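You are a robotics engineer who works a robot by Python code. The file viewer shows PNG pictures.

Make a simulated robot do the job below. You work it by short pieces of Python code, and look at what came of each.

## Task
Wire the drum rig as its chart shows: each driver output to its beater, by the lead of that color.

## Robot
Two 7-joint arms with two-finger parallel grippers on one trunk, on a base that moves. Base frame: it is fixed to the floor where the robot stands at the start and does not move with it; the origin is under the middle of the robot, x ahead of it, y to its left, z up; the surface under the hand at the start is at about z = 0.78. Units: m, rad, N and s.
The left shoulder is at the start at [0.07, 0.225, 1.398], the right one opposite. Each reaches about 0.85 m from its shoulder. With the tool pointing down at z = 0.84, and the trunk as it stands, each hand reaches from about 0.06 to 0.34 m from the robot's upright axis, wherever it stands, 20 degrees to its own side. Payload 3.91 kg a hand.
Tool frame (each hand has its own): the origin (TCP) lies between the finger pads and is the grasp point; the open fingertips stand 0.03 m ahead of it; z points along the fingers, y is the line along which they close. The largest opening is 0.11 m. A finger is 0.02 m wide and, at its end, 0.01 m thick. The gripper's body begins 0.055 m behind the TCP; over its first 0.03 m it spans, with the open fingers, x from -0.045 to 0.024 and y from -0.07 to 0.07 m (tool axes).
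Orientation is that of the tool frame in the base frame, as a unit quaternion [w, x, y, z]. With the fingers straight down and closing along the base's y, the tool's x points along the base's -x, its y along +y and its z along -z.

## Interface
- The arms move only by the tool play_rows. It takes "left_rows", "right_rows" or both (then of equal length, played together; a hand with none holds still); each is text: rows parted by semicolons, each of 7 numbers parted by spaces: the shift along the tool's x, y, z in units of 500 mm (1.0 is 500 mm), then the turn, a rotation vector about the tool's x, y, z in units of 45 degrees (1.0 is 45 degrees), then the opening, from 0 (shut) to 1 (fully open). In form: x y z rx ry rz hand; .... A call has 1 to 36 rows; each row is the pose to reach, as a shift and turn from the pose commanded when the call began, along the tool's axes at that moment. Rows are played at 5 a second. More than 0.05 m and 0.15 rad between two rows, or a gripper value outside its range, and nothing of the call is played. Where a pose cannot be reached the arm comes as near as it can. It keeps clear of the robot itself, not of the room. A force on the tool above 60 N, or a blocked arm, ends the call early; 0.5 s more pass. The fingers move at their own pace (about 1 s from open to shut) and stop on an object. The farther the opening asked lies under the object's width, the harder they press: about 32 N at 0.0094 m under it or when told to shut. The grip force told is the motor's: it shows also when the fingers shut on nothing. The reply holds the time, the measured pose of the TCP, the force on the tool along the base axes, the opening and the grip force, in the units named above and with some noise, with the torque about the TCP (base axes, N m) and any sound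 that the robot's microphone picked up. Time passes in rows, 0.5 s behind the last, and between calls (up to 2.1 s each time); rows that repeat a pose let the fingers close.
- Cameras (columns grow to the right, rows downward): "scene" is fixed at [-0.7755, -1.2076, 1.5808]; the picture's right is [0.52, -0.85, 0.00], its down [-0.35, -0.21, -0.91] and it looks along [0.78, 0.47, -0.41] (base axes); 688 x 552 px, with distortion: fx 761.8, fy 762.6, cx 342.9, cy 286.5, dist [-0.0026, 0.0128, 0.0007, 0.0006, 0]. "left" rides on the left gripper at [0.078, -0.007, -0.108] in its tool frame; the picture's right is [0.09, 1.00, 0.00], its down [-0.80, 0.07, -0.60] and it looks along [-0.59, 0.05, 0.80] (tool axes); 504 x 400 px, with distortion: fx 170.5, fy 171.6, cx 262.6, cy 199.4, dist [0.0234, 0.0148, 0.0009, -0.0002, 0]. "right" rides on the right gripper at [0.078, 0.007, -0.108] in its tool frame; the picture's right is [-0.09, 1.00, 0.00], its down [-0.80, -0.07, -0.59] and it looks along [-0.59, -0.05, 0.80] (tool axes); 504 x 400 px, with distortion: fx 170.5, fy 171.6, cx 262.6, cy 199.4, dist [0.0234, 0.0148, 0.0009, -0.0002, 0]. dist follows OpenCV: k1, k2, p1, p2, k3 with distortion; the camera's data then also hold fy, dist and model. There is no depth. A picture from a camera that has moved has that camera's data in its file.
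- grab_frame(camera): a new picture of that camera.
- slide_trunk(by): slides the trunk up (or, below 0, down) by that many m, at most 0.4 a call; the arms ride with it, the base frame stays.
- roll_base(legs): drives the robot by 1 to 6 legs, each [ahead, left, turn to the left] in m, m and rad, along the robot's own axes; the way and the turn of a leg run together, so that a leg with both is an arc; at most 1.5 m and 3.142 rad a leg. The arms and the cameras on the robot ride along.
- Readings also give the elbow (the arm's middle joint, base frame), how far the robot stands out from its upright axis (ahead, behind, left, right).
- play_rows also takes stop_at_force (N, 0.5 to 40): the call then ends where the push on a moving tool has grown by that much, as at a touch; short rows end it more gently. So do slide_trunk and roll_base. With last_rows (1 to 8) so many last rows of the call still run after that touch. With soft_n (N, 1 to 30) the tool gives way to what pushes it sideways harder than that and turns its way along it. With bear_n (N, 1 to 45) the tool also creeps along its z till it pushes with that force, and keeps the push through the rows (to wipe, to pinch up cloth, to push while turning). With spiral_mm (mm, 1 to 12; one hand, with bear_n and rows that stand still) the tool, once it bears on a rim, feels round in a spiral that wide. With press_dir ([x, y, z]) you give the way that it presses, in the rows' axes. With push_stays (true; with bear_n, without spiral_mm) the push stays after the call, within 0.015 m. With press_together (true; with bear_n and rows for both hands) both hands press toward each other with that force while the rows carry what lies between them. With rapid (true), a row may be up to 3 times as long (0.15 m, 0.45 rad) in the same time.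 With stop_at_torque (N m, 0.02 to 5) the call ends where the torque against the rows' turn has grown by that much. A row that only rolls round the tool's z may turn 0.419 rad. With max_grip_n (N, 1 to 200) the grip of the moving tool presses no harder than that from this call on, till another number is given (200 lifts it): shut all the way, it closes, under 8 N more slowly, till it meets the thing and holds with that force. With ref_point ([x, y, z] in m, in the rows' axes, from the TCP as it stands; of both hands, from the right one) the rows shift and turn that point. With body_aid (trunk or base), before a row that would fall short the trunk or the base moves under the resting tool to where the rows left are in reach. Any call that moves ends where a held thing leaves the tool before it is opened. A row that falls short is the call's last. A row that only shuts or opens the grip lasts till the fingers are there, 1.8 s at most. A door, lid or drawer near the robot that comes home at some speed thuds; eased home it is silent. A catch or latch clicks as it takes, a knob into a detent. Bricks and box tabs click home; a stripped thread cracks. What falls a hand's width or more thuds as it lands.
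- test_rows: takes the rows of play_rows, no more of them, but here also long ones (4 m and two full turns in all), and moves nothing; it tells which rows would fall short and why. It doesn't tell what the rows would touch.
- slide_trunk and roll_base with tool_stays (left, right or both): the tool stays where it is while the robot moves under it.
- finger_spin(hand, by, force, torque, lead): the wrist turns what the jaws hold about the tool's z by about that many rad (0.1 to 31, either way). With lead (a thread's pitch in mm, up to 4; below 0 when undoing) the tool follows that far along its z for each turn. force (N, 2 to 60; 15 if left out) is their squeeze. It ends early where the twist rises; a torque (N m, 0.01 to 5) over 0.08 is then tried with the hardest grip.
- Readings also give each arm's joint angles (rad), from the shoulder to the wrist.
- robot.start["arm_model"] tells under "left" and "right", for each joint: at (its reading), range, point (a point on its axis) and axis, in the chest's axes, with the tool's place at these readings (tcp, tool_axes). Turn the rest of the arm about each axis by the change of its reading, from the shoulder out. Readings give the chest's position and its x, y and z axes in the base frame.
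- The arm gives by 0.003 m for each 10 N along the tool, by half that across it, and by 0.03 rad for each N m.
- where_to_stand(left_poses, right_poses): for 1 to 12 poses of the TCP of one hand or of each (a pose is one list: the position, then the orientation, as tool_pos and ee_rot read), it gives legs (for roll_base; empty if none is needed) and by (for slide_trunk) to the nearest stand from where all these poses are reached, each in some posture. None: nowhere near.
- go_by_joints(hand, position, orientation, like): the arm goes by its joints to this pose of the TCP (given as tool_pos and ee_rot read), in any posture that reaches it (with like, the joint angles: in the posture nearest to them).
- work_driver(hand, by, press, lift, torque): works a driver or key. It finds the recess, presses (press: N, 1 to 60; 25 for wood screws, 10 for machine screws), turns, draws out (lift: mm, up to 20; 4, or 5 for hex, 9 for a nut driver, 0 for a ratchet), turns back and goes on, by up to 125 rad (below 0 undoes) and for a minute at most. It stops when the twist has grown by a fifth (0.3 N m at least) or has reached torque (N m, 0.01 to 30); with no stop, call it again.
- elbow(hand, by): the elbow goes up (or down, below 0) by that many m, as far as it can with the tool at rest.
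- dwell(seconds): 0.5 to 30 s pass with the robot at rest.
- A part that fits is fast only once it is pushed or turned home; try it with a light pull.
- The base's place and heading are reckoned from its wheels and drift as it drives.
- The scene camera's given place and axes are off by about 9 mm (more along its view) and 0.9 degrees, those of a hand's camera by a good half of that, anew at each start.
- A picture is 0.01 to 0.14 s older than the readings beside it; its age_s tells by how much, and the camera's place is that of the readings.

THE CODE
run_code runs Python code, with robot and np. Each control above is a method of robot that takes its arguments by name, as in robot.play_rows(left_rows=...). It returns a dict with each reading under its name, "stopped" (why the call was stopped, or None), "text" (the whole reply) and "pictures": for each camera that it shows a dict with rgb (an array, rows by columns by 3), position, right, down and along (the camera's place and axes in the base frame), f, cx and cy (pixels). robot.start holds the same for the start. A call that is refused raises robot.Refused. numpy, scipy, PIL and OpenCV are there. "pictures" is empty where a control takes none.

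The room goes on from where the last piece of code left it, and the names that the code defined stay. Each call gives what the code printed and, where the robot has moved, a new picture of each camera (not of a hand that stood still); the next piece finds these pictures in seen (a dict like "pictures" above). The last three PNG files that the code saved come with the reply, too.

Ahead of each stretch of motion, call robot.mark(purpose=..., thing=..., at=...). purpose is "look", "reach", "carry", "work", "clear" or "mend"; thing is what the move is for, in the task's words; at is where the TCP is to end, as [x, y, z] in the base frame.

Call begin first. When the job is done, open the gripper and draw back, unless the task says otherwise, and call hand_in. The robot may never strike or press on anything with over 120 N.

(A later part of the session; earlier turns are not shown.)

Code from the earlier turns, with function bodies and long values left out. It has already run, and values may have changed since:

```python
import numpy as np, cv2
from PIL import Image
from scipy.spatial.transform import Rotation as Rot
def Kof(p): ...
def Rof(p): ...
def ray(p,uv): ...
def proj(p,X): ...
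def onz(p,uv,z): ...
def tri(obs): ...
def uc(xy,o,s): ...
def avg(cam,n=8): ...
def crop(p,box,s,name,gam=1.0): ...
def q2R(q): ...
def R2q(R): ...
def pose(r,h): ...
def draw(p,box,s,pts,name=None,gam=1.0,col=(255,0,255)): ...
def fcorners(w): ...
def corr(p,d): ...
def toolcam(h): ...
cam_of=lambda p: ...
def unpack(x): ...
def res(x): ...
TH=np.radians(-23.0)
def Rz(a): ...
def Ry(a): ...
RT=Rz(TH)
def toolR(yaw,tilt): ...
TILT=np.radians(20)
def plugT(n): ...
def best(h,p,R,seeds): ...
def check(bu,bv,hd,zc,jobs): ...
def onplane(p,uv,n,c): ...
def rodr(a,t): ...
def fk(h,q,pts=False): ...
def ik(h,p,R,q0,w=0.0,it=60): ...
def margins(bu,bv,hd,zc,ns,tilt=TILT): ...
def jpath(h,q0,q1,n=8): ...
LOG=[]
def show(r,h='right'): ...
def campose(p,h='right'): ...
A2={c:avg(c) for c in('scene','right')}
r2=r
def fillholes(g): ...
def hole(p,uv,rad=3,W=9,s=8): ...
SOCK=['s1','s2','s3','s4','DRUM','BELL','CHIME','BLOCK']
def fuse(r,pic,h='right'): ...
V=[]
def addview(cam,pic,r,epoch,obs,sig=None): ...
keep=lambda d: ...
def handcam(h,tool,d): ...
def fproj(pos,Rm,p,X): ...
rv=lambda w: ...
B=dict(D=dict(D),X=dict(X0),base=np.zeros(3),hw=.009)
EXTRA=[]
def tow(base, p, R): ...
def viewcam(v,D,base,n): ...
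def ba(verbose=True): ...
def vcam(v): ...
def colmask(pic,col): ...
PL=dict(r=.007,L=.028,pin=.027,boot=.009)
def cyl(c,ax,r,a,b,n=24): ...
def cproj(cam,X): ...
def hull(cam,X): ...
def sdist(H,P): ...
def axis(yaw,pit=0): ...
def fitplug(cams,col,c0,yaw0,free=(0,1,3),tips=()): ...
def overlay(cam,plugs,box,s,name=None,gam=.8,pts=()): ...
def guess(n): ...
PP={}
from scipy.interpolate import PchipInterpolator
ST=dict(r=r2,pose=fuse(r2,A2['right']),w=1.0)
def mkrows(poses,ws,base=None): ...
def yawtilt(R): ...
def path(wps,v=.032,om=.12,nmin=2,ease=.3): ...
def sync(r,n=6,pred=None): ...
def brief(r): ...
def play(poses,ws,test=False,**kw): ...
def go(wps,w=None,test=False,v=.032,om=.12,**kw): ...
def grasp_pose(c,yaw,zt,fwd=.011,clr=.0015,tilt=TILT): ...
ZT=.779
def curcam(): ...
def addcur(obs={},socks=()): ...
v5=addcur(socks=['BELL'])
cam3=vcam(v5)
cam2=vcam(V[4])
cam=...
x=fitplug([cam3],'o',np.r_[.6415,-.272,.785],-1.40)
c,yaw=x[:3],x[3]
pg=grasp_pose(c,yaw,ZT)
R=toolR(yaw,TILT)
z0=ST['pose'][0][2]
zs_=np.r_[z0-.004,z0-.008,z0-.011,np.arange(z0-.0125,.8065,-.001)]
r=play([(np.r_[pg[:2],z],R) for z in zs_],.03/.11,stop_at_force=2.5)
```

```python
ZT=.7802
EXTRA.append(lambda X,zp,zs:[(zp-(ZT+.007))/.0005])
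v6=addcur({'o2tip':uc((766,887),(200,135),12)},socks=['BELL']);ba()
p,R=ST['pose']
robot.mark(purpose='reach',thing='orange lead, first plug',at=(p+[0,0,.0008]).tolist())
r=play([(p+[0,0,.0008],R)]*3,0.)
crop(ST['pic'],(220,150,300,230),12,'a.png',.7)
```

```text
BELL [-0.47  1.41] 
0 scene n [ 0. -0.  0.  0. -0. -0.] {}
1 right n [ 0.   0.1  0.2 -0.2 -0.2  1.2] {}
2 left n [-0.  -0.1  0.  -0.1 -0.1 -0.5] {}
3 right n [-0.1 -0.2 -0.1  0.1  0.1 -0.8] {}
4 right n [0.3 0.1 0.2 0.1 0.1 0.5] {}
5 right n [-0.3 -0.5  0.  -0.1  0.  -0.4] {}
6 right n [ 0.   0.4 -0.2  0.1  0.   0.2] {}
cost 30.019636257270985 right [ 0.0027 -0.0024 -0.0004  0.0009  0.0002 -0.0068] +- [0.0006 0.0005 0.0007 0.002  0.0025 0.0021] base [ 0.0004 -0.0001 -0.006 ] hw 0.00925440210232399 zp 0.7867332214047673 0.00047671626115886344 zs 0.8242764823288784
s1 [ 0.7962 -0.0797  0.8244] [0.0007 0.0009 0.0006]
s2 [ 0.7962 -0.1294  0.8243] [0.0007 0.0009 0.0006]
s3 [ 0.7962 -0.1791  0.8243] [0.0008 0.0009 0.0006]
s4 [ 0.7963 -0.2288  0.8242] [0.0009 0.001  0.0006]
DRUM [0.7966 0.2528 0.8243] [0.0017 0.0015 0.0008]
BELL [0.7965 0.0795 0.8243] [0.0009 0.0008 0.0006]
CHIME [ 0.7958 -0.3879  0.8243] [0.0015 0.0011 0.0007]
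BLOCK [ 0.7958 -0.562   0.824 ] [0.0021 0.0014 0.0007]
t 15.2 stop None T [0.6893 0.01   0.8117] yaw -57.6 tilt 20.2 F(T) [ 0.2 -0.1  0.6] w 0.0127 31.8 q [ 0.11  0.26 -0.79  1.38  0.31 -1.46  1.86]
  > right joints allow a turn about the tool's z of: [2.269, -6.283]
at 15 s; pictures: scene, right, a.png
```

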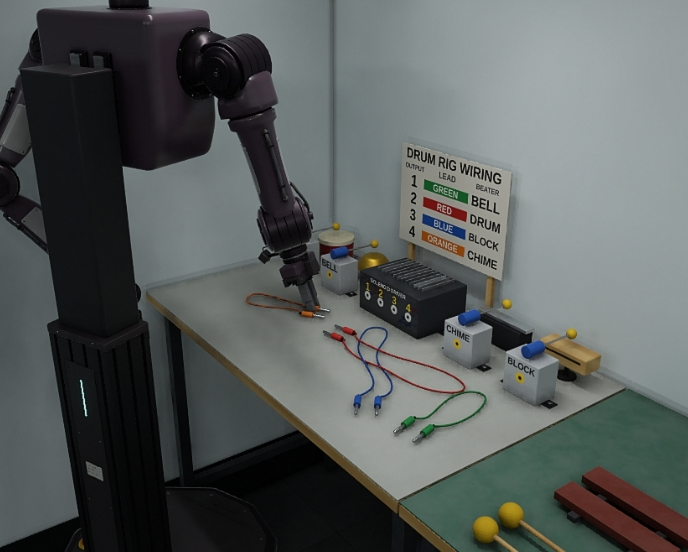

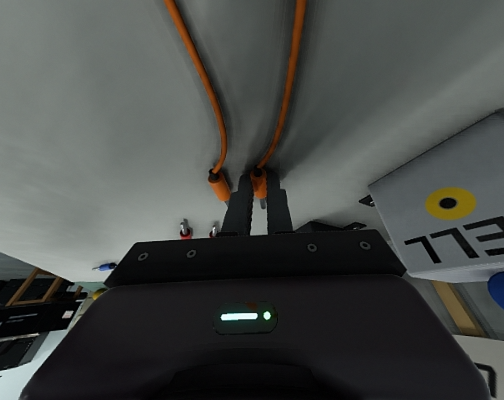

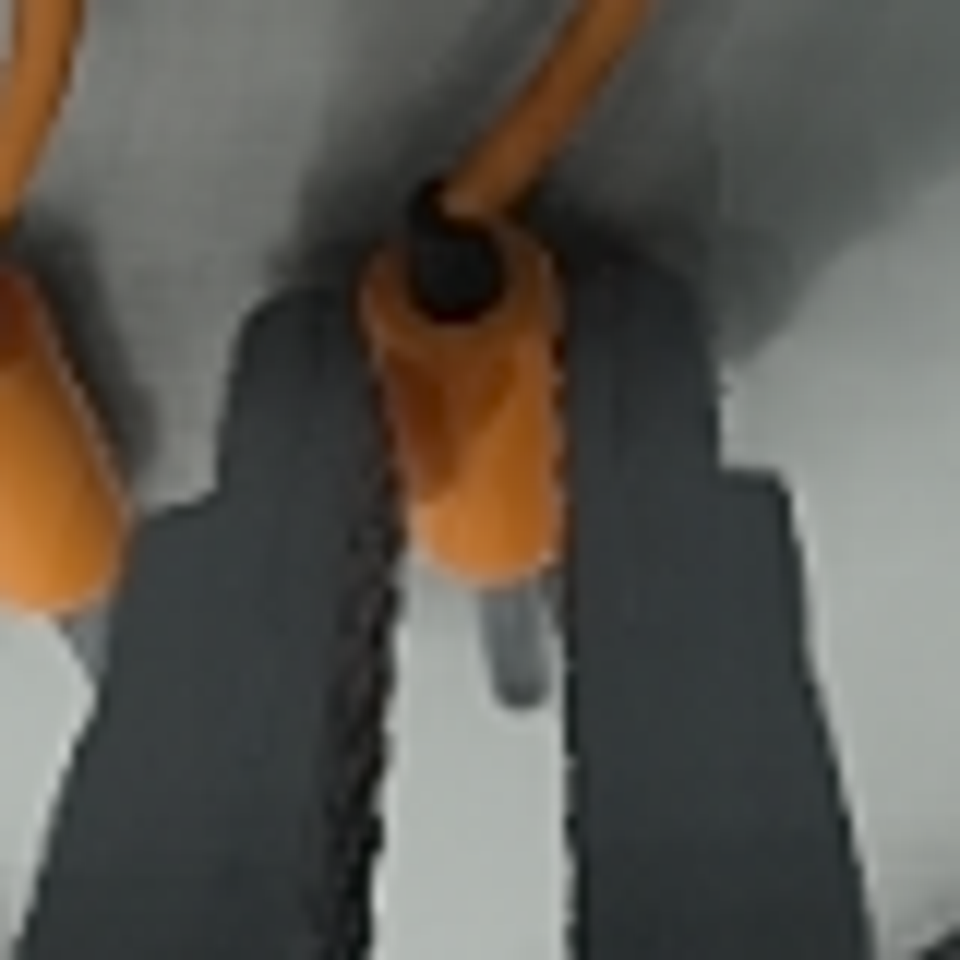

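```python
def tcam():
    c=handcam('right',(np.zeros(3),np.eye(3)),B['D']['right']);c['rgb']=ST['pic']['rgb'];return c
R0T=toolR(0,TILT);AXT=R0T.T@np.array([1.,0,0]);UPT=R0T.T@np.array([0,0,1.])
def inhand(tipuv,drop):
    t=onplane(tcam(),tipuv,UPT,-drop); return t-AXT*.002     # the outline's end lies a little beyond the tip's centre
tipT=inhand(uc((522,708),(220,150),12),.0251)
bk=onplane(tcam(),uc((460,278),(220,150),12),UPT,-.0251)
print(R0T@tipT,R0T@bk)
U=RT[:,0];Vv=RT[:,1];Z=np.array([0,0,1.])
def ins_pose(k,stand): return B['X'][k]-U*stand-toolR(TH,TILT)@tipT
pi=ins_pose('s4',.02);p=ST['pose'][0];y=ST['yaw']
wps=[(p+Z*.035,y,TILT),(RT@[.70,-.12,.872],TH-.3,TILT),(pi,TH,TILT)]
go(wps,0.,test=True)
robot.mark(purpose='carry',thing='orange lead to output 4',at=pi.tolist())
r=go(wps,0.,v=.028)
def lookins(k,box=(225,160,305,245),s=11,name='a.png'):
    cam=curcam();p,R=ST['pose'];t=np.linspace(0,2*np.pi,16,endpoint=False)
    ring=B['X'][k]+.011*(np.outer(np.cos(t),Vv)+np.outer(np.sin(t),Z))
    c=p+R@(tipT-AXT*(PL['pin']+PL['L']/2))
    im=overlay(cam,[(c,R@AXT)],box,s,pts=cproj(cam,np.vstack([B['X'][k],ring])),gam=.7)
    cs=vcam(V[0]);cs['rgb']=avg('scene',6)['rgb'];u=cproj(cs,B['X'][k])[0].round().astype(int);n=im.shape[0]//17
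    im2=overlay(cs,[(c,R@AXT)],(u[0]-36,u[1]-n//2,u[0]+14,u[1]-n//2+n),17,pts=cproj(cs,B['X'][k]),gam=.7)
    Image.fromarray(np.hstack([im[:im2.shape[0]],im2])).save(name)
    print('tip - socket (T)',(RT.T@(p+R@tipT-B['X'][k])).round(4),'socket px',cproj(cam,B['X'][k])[0].round(1))
lookins('s4')
```

```text
[ 0.052  -0.0001 -0.0251] [-0.0051  0.0001 -0.0251]
14 rows every row is in reach
t 19.0 stop None T [ 0.7279 -0.2286  0.8508] yaw 0.2 tilt 20.3 F(T) [-0.7  0.1 -0.4] w 0.0127 32.1 q [-0.54  0.64  0.05  1.77 -0.48 -0.82  1.19]
  > right joints allow a turn about the tool's z of: [2.094, -5.061]
tip - socket (T) [-0.0163  0.0003  0.0018] socket px [263.6 213.3]
at 19 s; pictures: scene, right, a.png
```

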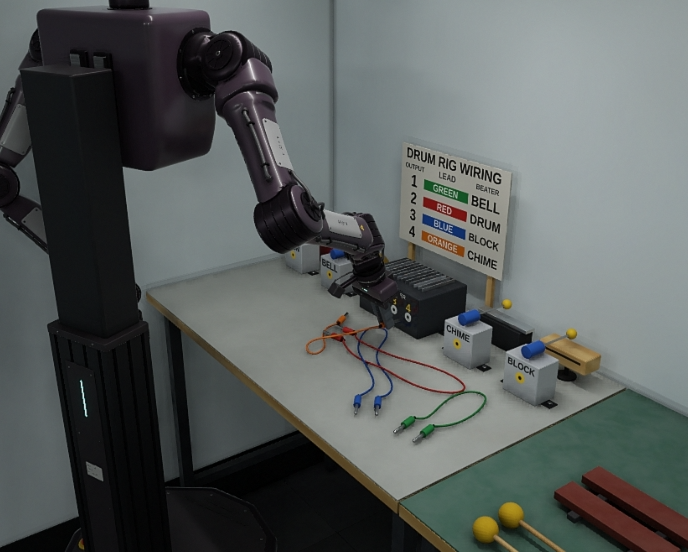

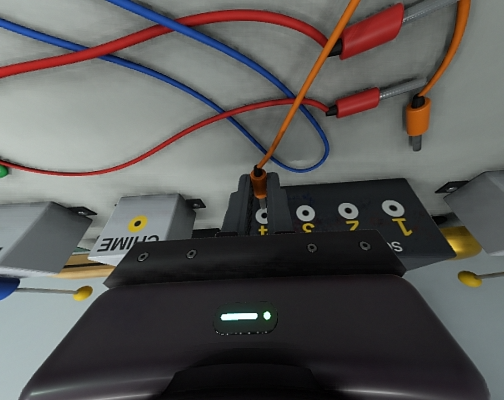

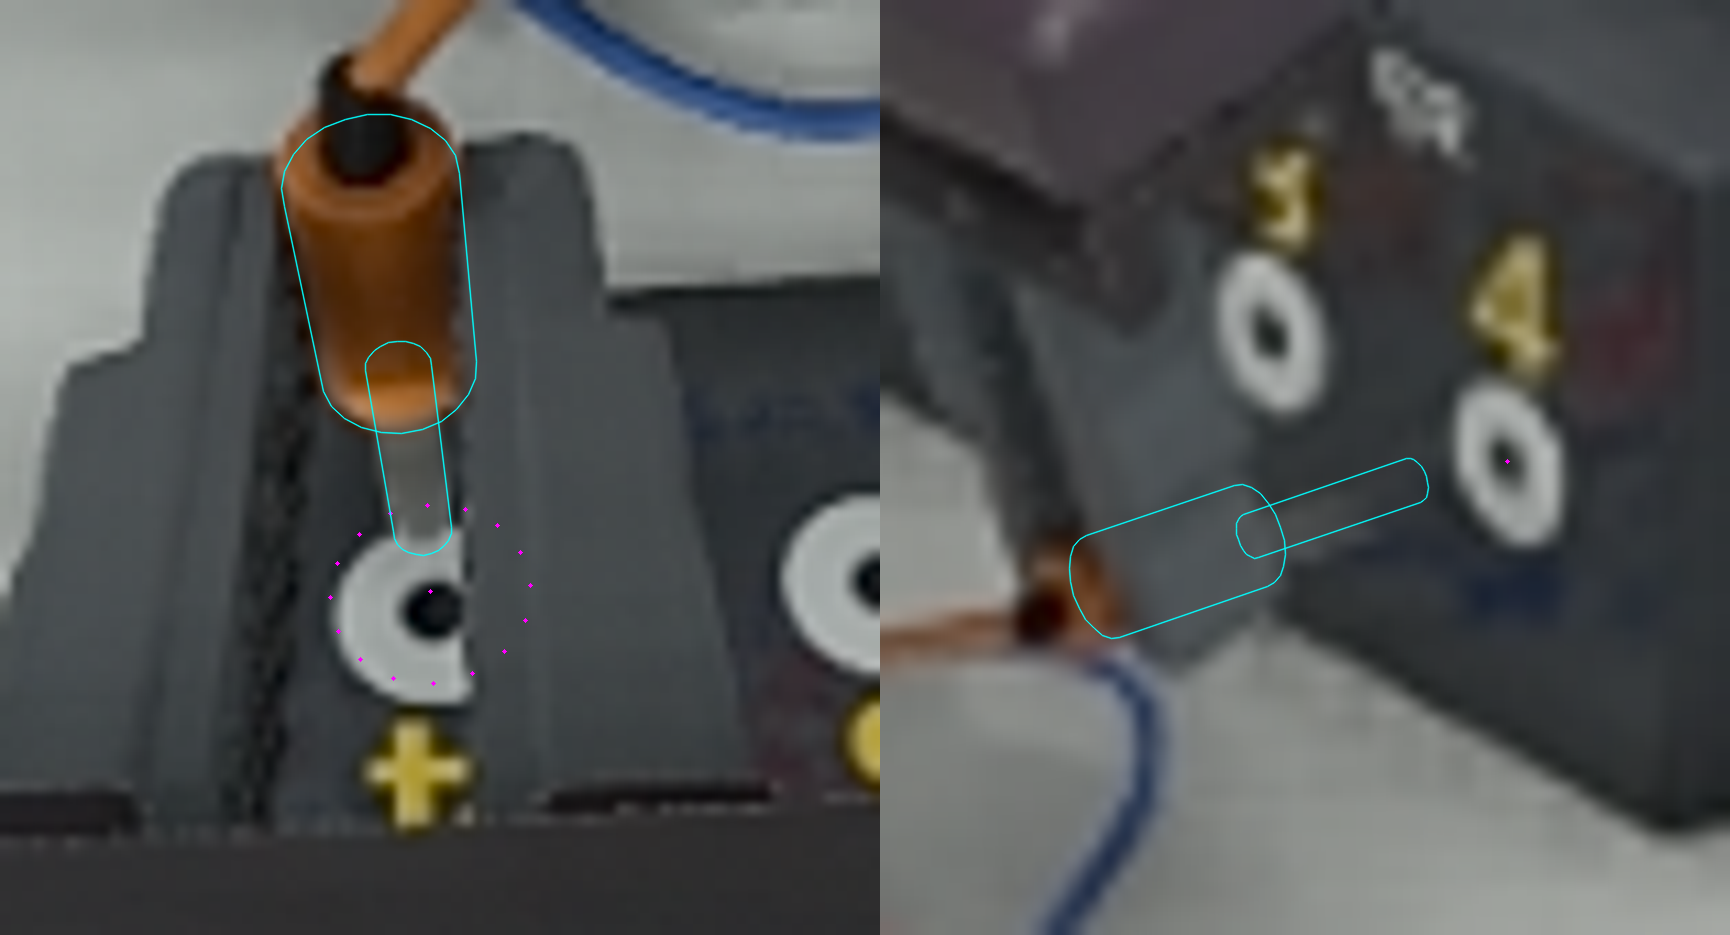

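```python
v=addcur(socks=['s1','s2','s3','CHIME']);v['obs']['s4']=(uc((434,609),(225,160),11),.3)
ba()
def refine(v):
    p,R=v['tool'];n=v['n'];ST['pose']=(p+n[:3],rv(n[3:])@R)
refine(v);lookins('s4')
print(ST['r']['right_tool_pos'],campose(ST['pic'])[0],pi)
```

```text
s1 [-1.12  1.57] s2 [-0.64  1.67] s3 [-0.15  1.67] CHIME [3.18 1.93] 
0 scene n [ 0.  0. -0. -0. -0.  0.] {}
1 right n [ 0.2 -0.   0.1 -0.7 -0.2  0.7] {}
2 left n [-0.  -0.   0.  -0.1 -0.2 -0.4] {}
3 right n [-0.1 -0.2 -0.1  0.2  0.3 -1.1] {}
4 right n [ 0.7 -0.1  0.2 -0.5 -0.   2.4] {'r1tip': (-0.1, 1.3), 'r2tip': (0.2, 1.4)}
5 right n [-0.1 -0.5  0.2 -0.1 -0.2 -0.3] {}
6 right n [ 0.2  0.5 -0.   0.1 -0.1  0.3] {}
7 right n [-0.9  0.2 -0.3  0.3  0.3 -0.3] {}
cost 36.26877741548686 right [ 0.0024 -0.0026 -0.001  -0.0004  0.0028 -0.0086] +- [0.0005 0.0005 0.0007 0.0019 0.0023 0.0018] base [-0.0004 -0.004   0.0004] hw 0.009286372914214677 zp 0.7868574606249777 0.0004369836667994055 zs 0.8246144001106974
s1 [ 0.7975 -0.0793  0.8247] [0.0006 0.0006 0.0006]
s2 [ 0.7978 -0.1291  0.8247] [0.0006 0.0006 0.0005]
s3 [ 0.7981 -0.1788  0.8247] [0.0007 0.0006 0.0006]
s4 [ 0.7985 -0.2285  0.8247] [0.0008 0.0006 0.0006]
DRUM [0.7953 0.2534 0.8246] [0.0016 0.0014 0.0007]
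BELL [0.7967 0.0803 0.8245] [0.0007 0.0007 0.0006]
CHIME [ 0.7999 -0.3873  0.8246] [0.001  0.0008 0.0006]
BLOCK [ 0.801  -0.5616  0.8244] [0.0016 0.0009 0.0007]
tip - socket (T) [-0.0193 -0.0002  0.001 ] socket px [263.9 215. ]
[0.5806, -0.4951, 0.8507] [ 0.5813 -0.4934  0.8512] [ 0.5774 -0.4935  0.8493]
at 19 s; pictures: a.png
```

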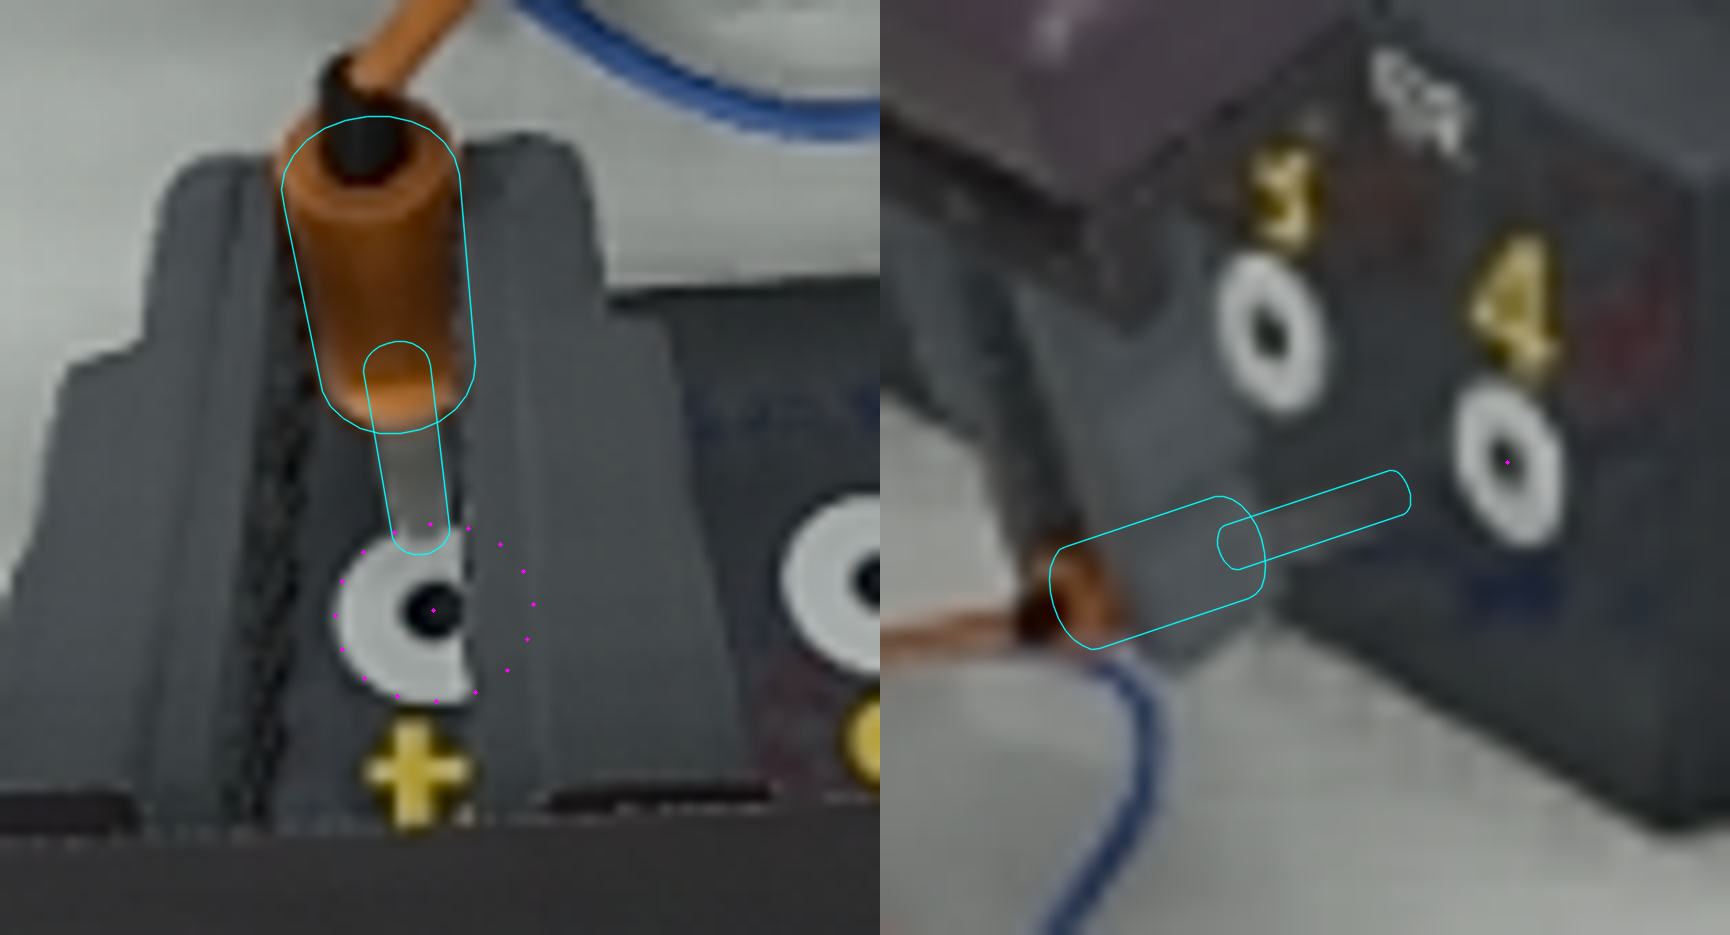

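```python
TI=TH+np.radians(.4);U=axis(TI);Vv=axis(TI+np.pi/2);RI=toolR(TI,TILT)
def ins_pose(k,stand): return B['X'][k]-U*stand-RI@tipT
def depth(k):
    p,R=ST['pose'];d=p+R@tipT-B['X'][k];return np.array([d@U,d@Vv,d[2]]).round(4)
def push(k,F=10,end=.031,step=.002,**kw):
    d0=depth(k)[0];ds=np.r_[np.arange(d0+.004,-.003,.004),np.arange(max(d0+step,-.002),end+1e-6,step)]
    r=play([(ins_pose(k,-d),RI) for d in ds],0.,stop_at_force=F,**kw);print('depth',depth(k),'torque',(RT.T@r['right_torque']).round(2));return r
robot.mark(purpose='work',thing='orange plug into output 4',at=ins_pose('s4',-.028).tolist())
r=push('s4');lookins('s4')
```

```text
t 21.8 stop stopped in row 11 (right hand): the force on the tool changed by as much as was asked; the commanded pose now lies on the row's line, as far along as the tool got T [ 0.7477 -0.2285  0.8492] yaw 0.2 tilt 19.4 F(T) [-3.9 -0.1  1.7] w 0.0127 32.2 q [-0.45  0.62  0.06  1.71 -0.56 -0.83  1.2 ]
  > right joints allow a turn about the tool's z of: [2.269, -5.061]
  > stopped in row 11 (right hand): the force on the tool changed by as much as was asked; the commanded pose now lies on the row's line, as far along as the tool got
depth [ 0.0009  0.0002 -0.0011] torque [ 0.01  0.03 -0.03]
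tip - socket (T) [ 0.0009  0.0002 -0.0011] socket px [262.5 208. ]
at 22 s; pictures: scene, right, a.png
```

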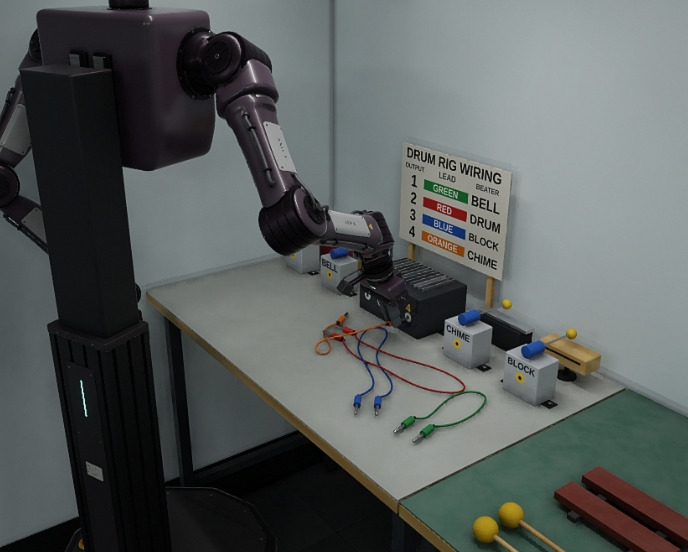

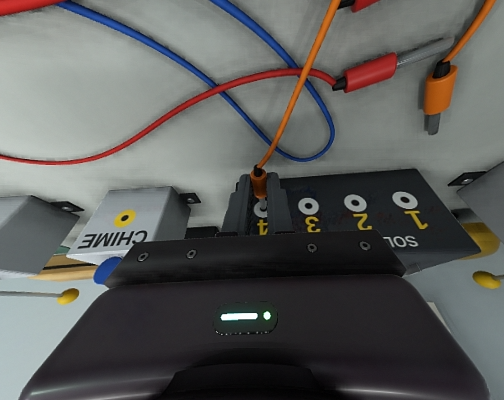

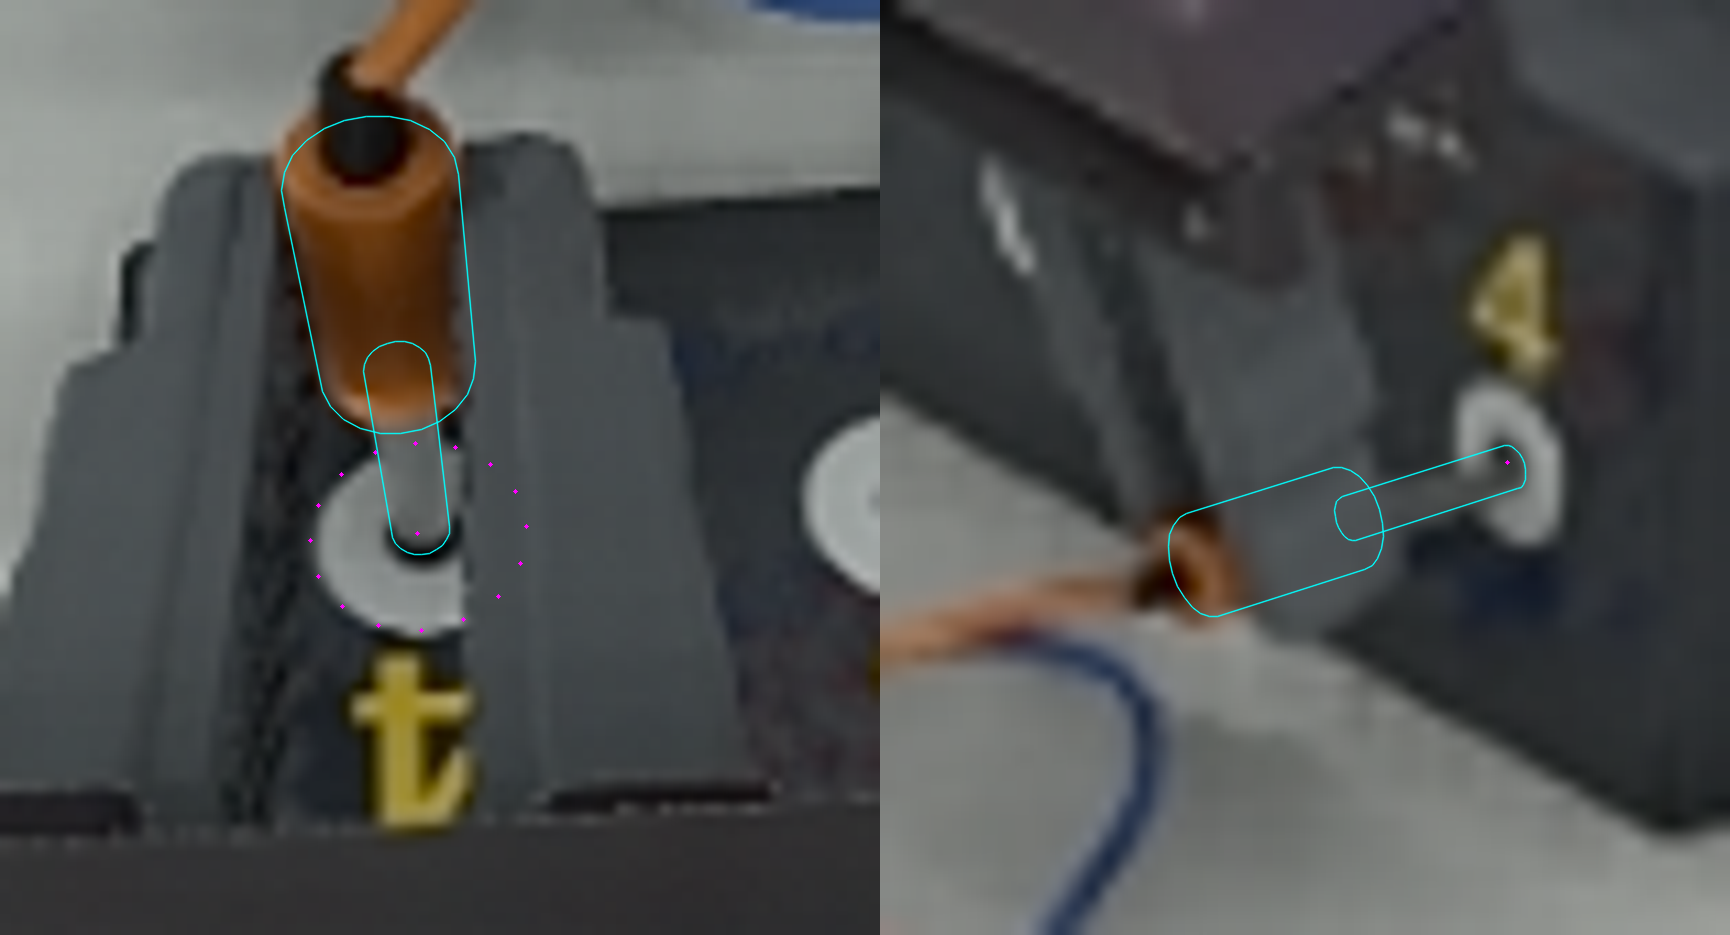

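```python
def rel(offs,w=0.,**kw):
    """offs: (along pin, left, up) from the commanded pose"""
    ax=lambda o:R0T.T@np.array(o)/.5
    ws=[w]*len(offs) if np.isscalar(w) else w
    rows='; '.join('%.5f %.5f %.5f 0 0 0 %.4f'%(*ax(o),x) for o,x in zip(offs,ws))
    r=robot.play_rows(right_rows=rows,**kw);ST['w']=ws[-1];sync(r);brief(r);return r
offs=[(-.0005,0,.0013)]+[(d,0,.0013) for d in np.r_[.001,.002,np.arange(.0035,.032,.002)]]
r=rel(offs,stop_at_force=14);print(depth('s4'));lookins('s4')
```

```text
t 25.7 stop None T [ 0.7747 -0.2284  0.8505] yaw 0.1 tilt 19.3 F(T) [-8.9 -2.5  2.4] w 0.0127 32.0 q [-0.35  0.61  0.06  1.63 -0.61 -0.84  1.19]
  > right joints allow a turn about the tool's z of: [2.443, -5.061]
  > heard: snap
[ 0.0279 -0.0001  0.0002]
tip - socket (T) [0.0279 0.0001 0.0002] socket px [260.6 192.7]
at 26 s; pictures: scene, right, a.png
```

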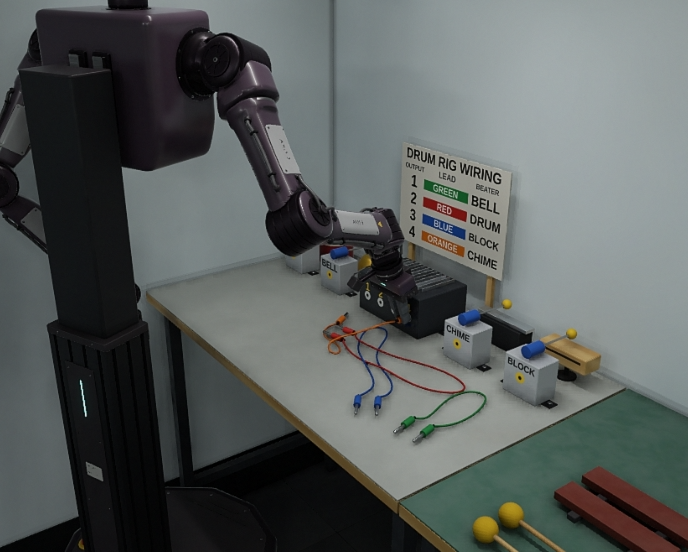

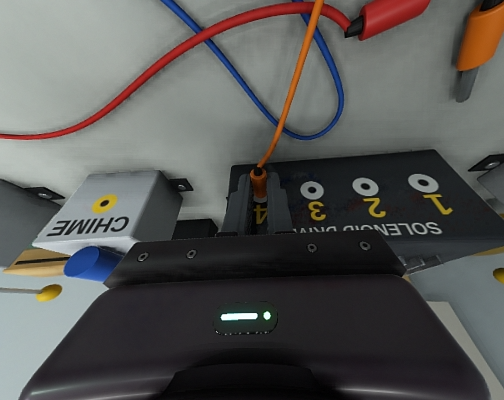

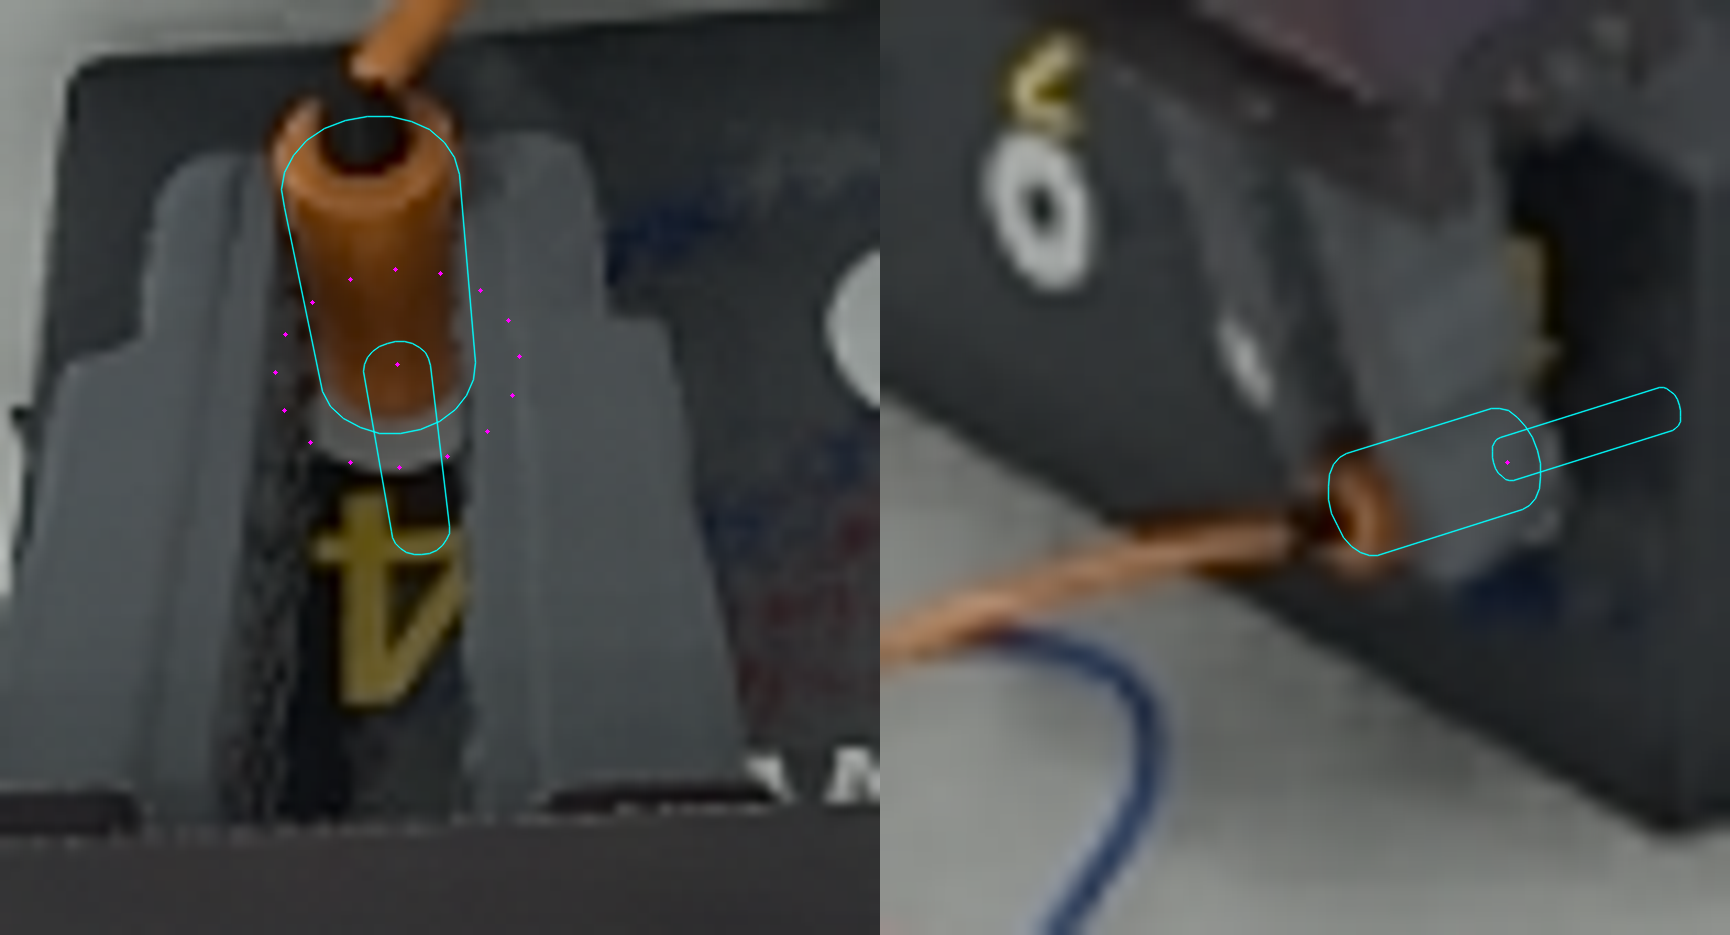

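```python
v=addcur(socks=['s1','s2','s3','CHIME'])
r=rel([(-d,0,0) for d in(.0015,.003,.004,.005,.0055,.0055,.0055)]);print(depth('s4'));lookins('s4')
```

```text
s1 [-0.34  0.17] s2 [-0.19  0.12] s3 [0.05 0.2 ] CHIME [ 0.03 -0.1 ] 
t 27.2 stop None T [ 0.7748 -0.2284  0.8505] yaw 0.2 tilt 19.8 F(T) [-1.3 -0.5  0.4] w 0.0126 31.6 q [-0.36  0.62  0.06  1.64 -0.59 -0.84  1.19]
  > right joints allow a turn about the tool's z of: [2.443, -5.061]
[ 0.0282 -0.      0.0005]
tip - socket (T) [0.0282 0.0002 0.0005] socket px [260.5 192.4]
at 27 s; pictures: scene, a.png
```

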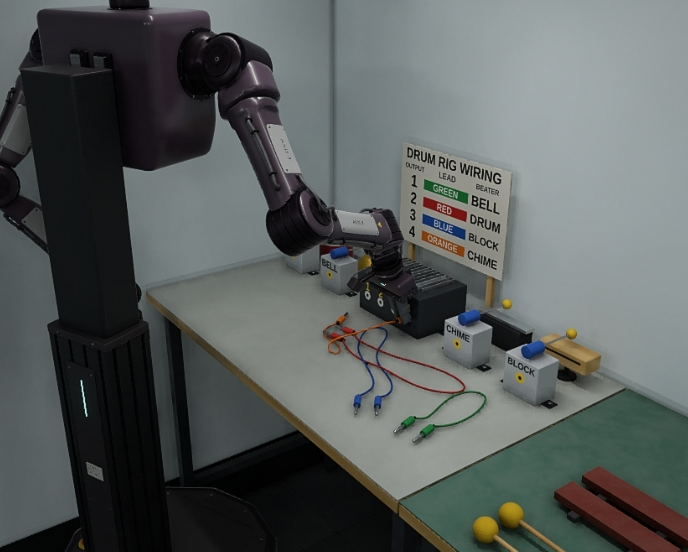

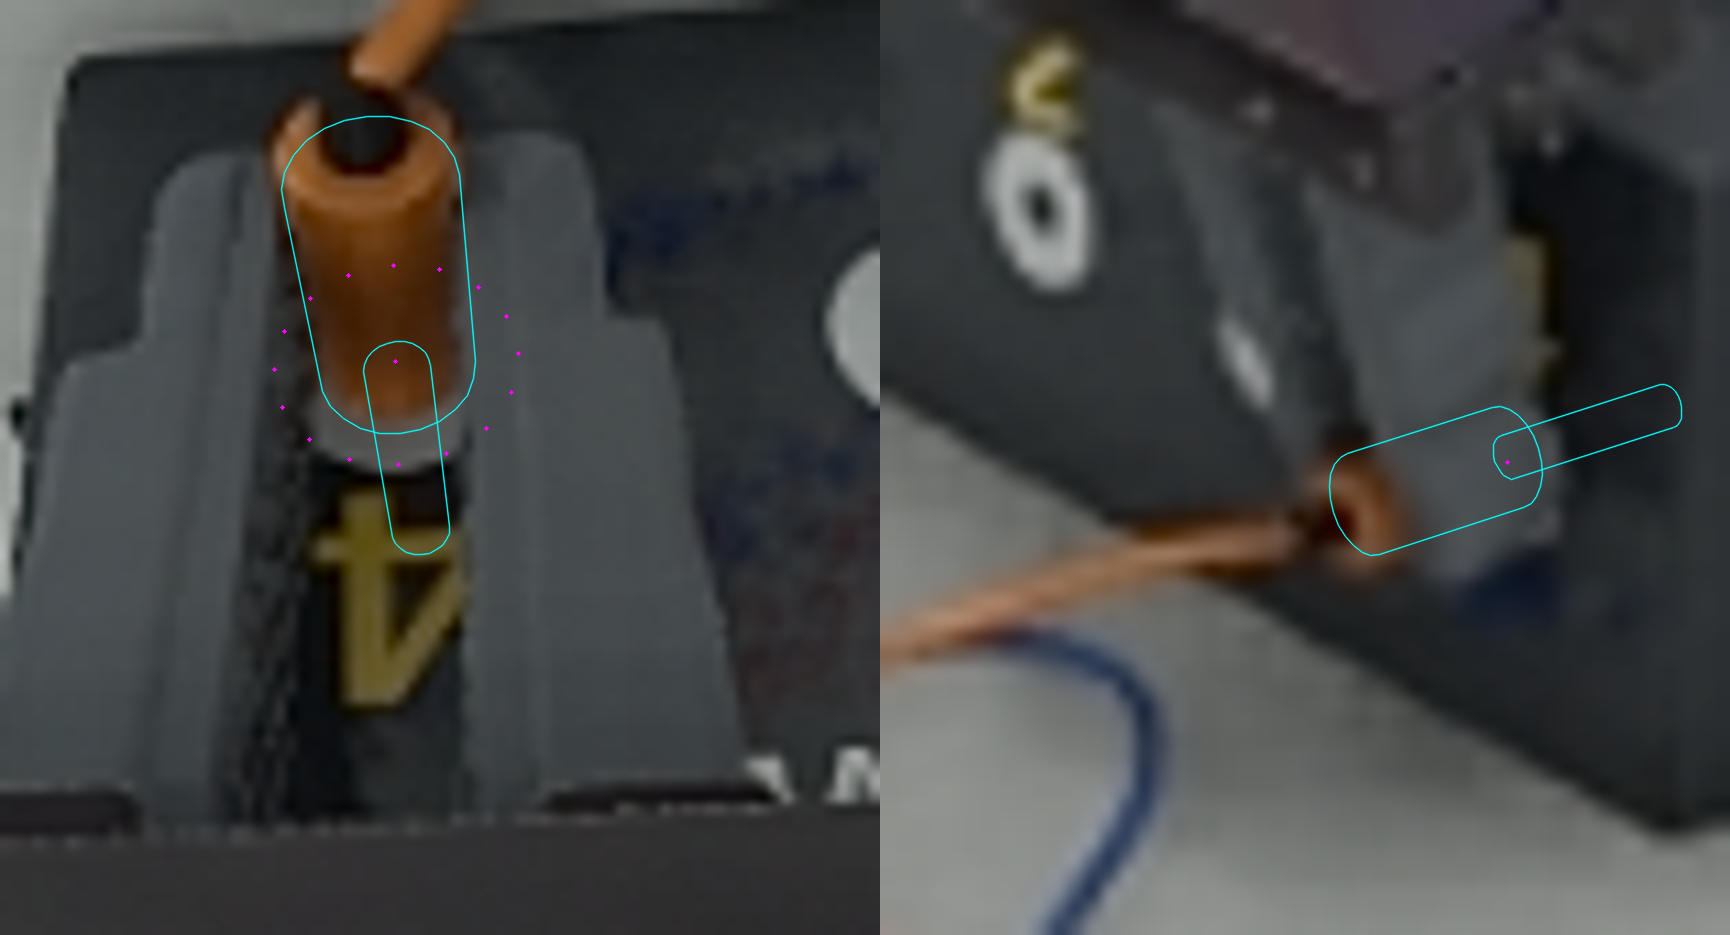

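```python
r=rel([(-d,0,0) for d in(.002,.0035,.0035,.0035)]);print(depth('s4'));lookins('s4')
cs=vcam(V[0]);cs['rgb']=avg('scene')['rgb'];crop(cs,(300,295,420,375),10,'b.png',.8)
```

```text
t 28.1 stop None T [ 0.7746 -0.2284  0.8504] yaw 0.1 tilt 20.1 F(T) [ 6.1 -0.  -2.6] w 0.0126 32.3 q [-0.37  0.62  0.06  1.65 -0.58 -0.83  1.19]
  > right joints allow a turn about the tool's z of: [2.443, -5.061]
[ 0.0282 -0.0001  0.0007]
tip - socket (T) [0.0282 0.0001 0.0007] socket px [260.5 192.3]
at 28 s; pictures: scene, a.png, b.png
```

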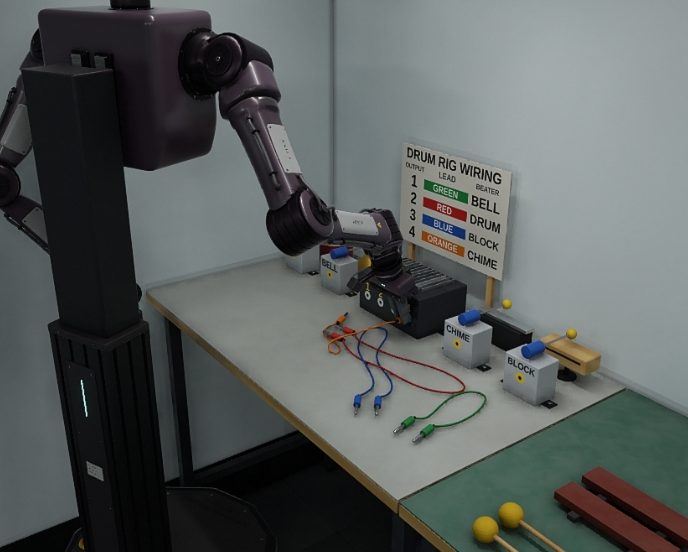

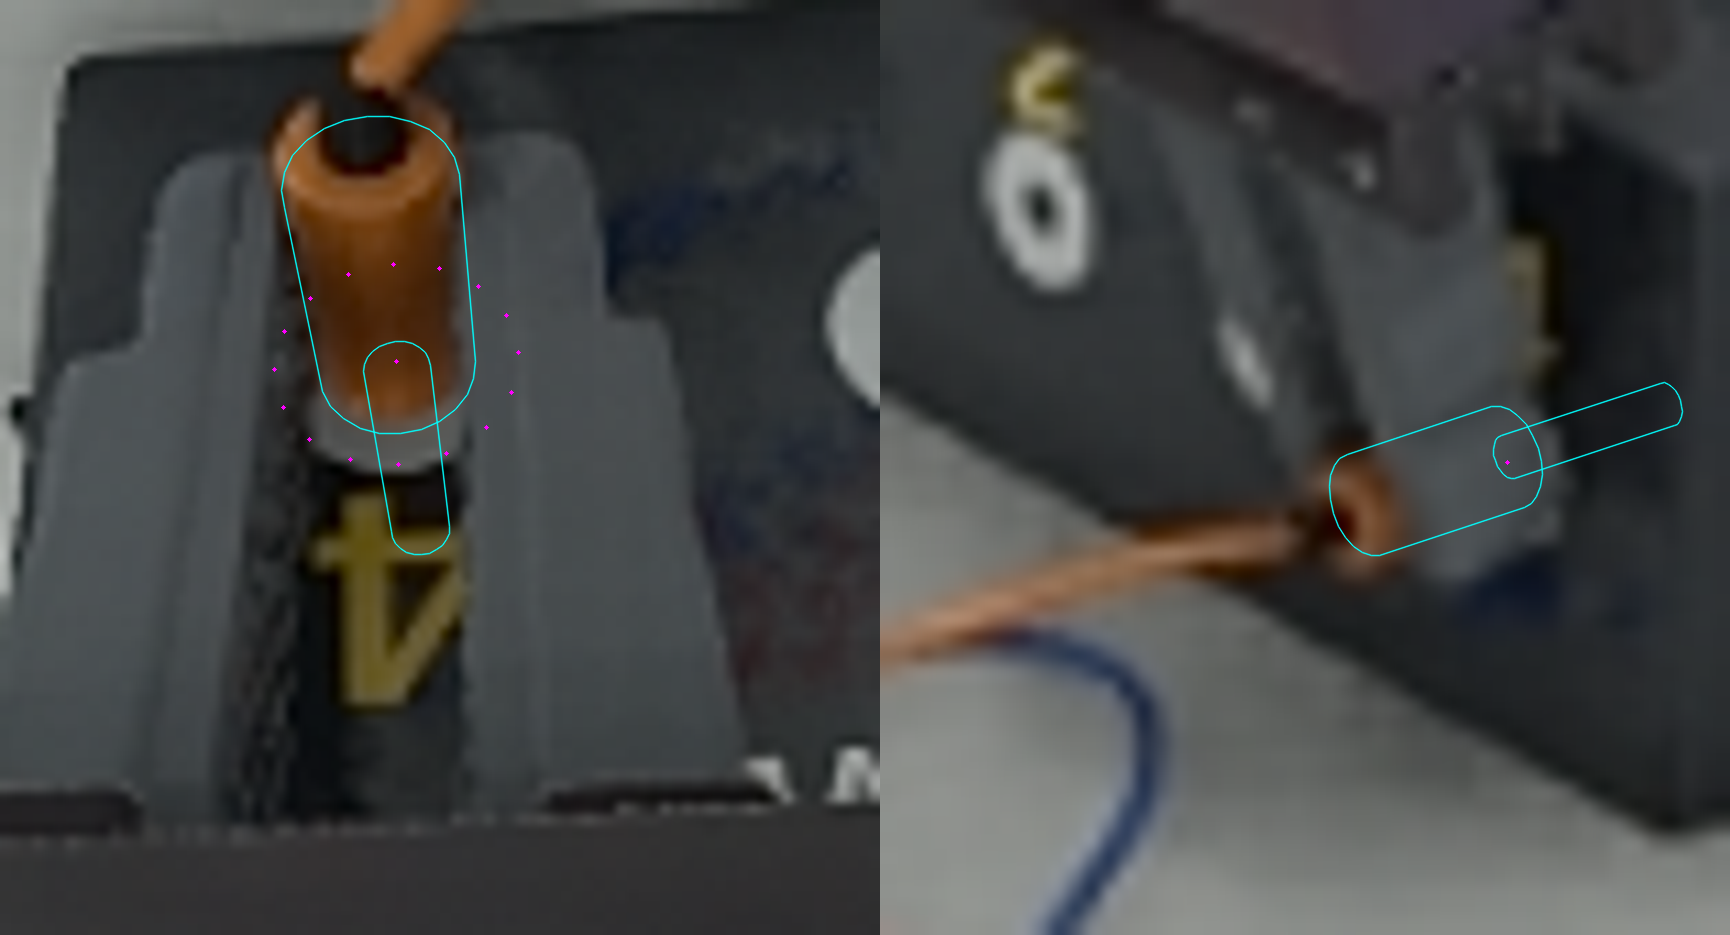

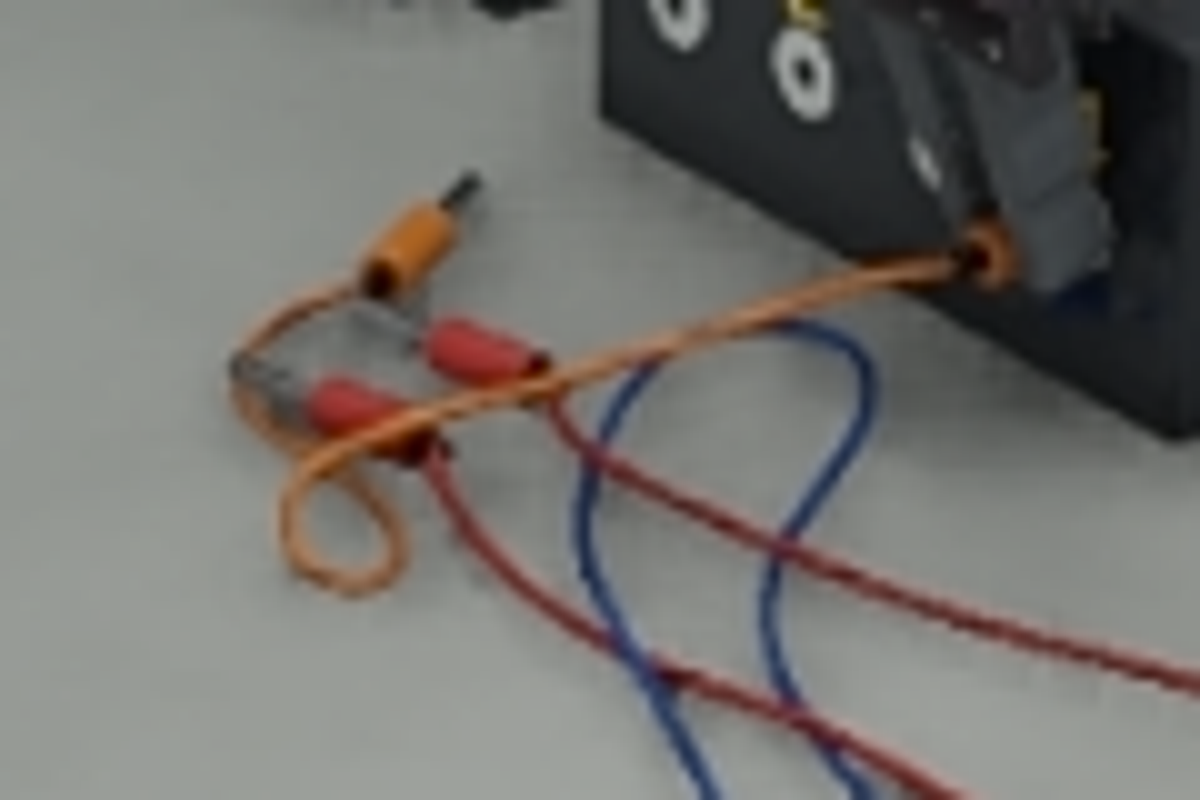

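```python
ba()
def scam():
    cs=vcam(V[0]);cs['rgb']=avg('scene')['rgb'];return cs
ZP=ZT+.007
def rough(cam,back,tip):
    a=onz(cam,back,ZP);b=onz(cam,tip,ZP);d=(b-a)/np.linalg.norm(b-a);return a+d*.0135,np.arctan2(d[1],d[0])
cs=scam();c,yaw=rough(cs,uc((385,272),(300,295),10),uc((472,178),(300,295),10))
PL.update(L=.026)
x=fitplug([cs],'o',c,yaw);print(RT.T@x[:3],np.degrees(x[3]-TH),RT.T@c,np.degrees(yaw-TH))
cam=curcam();x2=fitplug([cam],'o',x[:3],x[3]);print(RT.T@x2[:3],np.degrees(x2[3]-TH))
PP['o1']=x2
for n,bk,tp in(('r2',(535,365),(352,308)),('r1',(410,435),(235,365))):
    c,yaw=rough(cs,uc(bk,(300,295),10),uc(tp,(300,295),10));xx=fitplug([cs],'r',c,yaw);PP[n]=xx
    print(n,RT.T@xx[:3],np.degrees(xx[3]-TH),'tip',RT.T@(xx[:3]+axis(xx[3])*.041),RT.T@B['X'][n+'tip'])
pl=[(PP[n][:3],axis(PP[n][3])) for n in('o1','r1','r2')]
overlay(cs,pl,(310,300,370,350),18,'a.png');overlay(cam,pl,(330,0,504,130),7,'b.png');
```

```text
0 scene n [ 0. -0.  0.  0.  0.  0.] {}
1 right n [ 0.2 -0.   0.1 -0.7 -0.3  0.6] {}
2 left n [-0.  -0.   0.  -0.1 -0.2 -0.4] {}
3 right n [-0.2 -0.2 -0.1  0.2  0.4 -1.1] {}
4 right n [ 0.8 -0.2  0.2 -0.4 -0.1  2.3] {'r1tip': (-0.1, 1.3), 'r2tip': (0.2, 1.4)}
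5 right n [-0.1 -0.5  0.2 -0.1 -0.2 -0.3] {}
6 right n [ 0.2  0.5 -0.   0.1 -0.1  0.3] {}
7 right n [-0.8  0.2 -0.3  0.3  0.2 -0.7] {}
8 right n [-0.1  0.   0.  -0.   0.   0.5] {}
cost 36.82720781129842 right [ 0.0024 -0.0026 -0.001  -0.0003  0.0031 -0.0087] +- [0.0005 0.0005 0.0007 0.0018 0.0021 0.0017] base [-0.0002 -0.004   0.0001] hw 0.009289052075271916 zp 0.7868605965964719 0.00043105487754237416 zs 0.8245972983769129
s1 [ 0.7976 -0.0793  0.8247] [0.0005 0.0005 0.0005]
s2 [ 0.7979 -0.129   0.8247] [0.0005 0.0005 0.0005]
s3 [ 0.7982 -0.1787  0.8247] [0.0006 0.0005 0.0005]
s4 [ 0.7986 -0.2285  0.8247] [0.0007 0.0005 0.0006]
DRUM [0.7955 0.2535 0.8246] [0.0015 0.0014 0.0007]
BELL [0.7968 0.0803 0.8245] [0.0007 0.0006 0.0006]
CHIME [ 0.7999 -0.3873  0.8246] [0.0008 0.0007 0.0006]
BLOCK [ 0.8009 -0.5616  0.8244] [0.0014 0.0009 0.0006]
[ 0.7108 -0.0908  0.7872] 31.915632459112704 [ 0.7108 -0.0895  0.7872] 32.49625238212973
Traceback (most recent call last):
  File "code26", line 11, in <module>
    cam=curcam();x2=fitplug([cam],'o',x[:3],x[3]);print(RT.T@x2[:3],np.degrees(x2[3]-TH))
                    ~~~~~~~^^^^^^^^^^^^^^^^^^^^^^
  File "code15", line 26, in fitplug
    ok=(sdist(H,P)<(5 if it==0 else 3))&(sdist(Hb,P)>.7);P=P[ok];m=colmask(cam,col)[P[:,1].astype(int),P[:,0].astype(int)]
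                                                                   ~~~~~~~~~~~~~~~~^^^^^^^^^^^^^^^^^^^^^^^^^^^^^^^^^^^^^^^
IndexError: index 518 is out of bounds for axis 1 with size 504
at 28 s; pictures: none, as the robot has not moved
```

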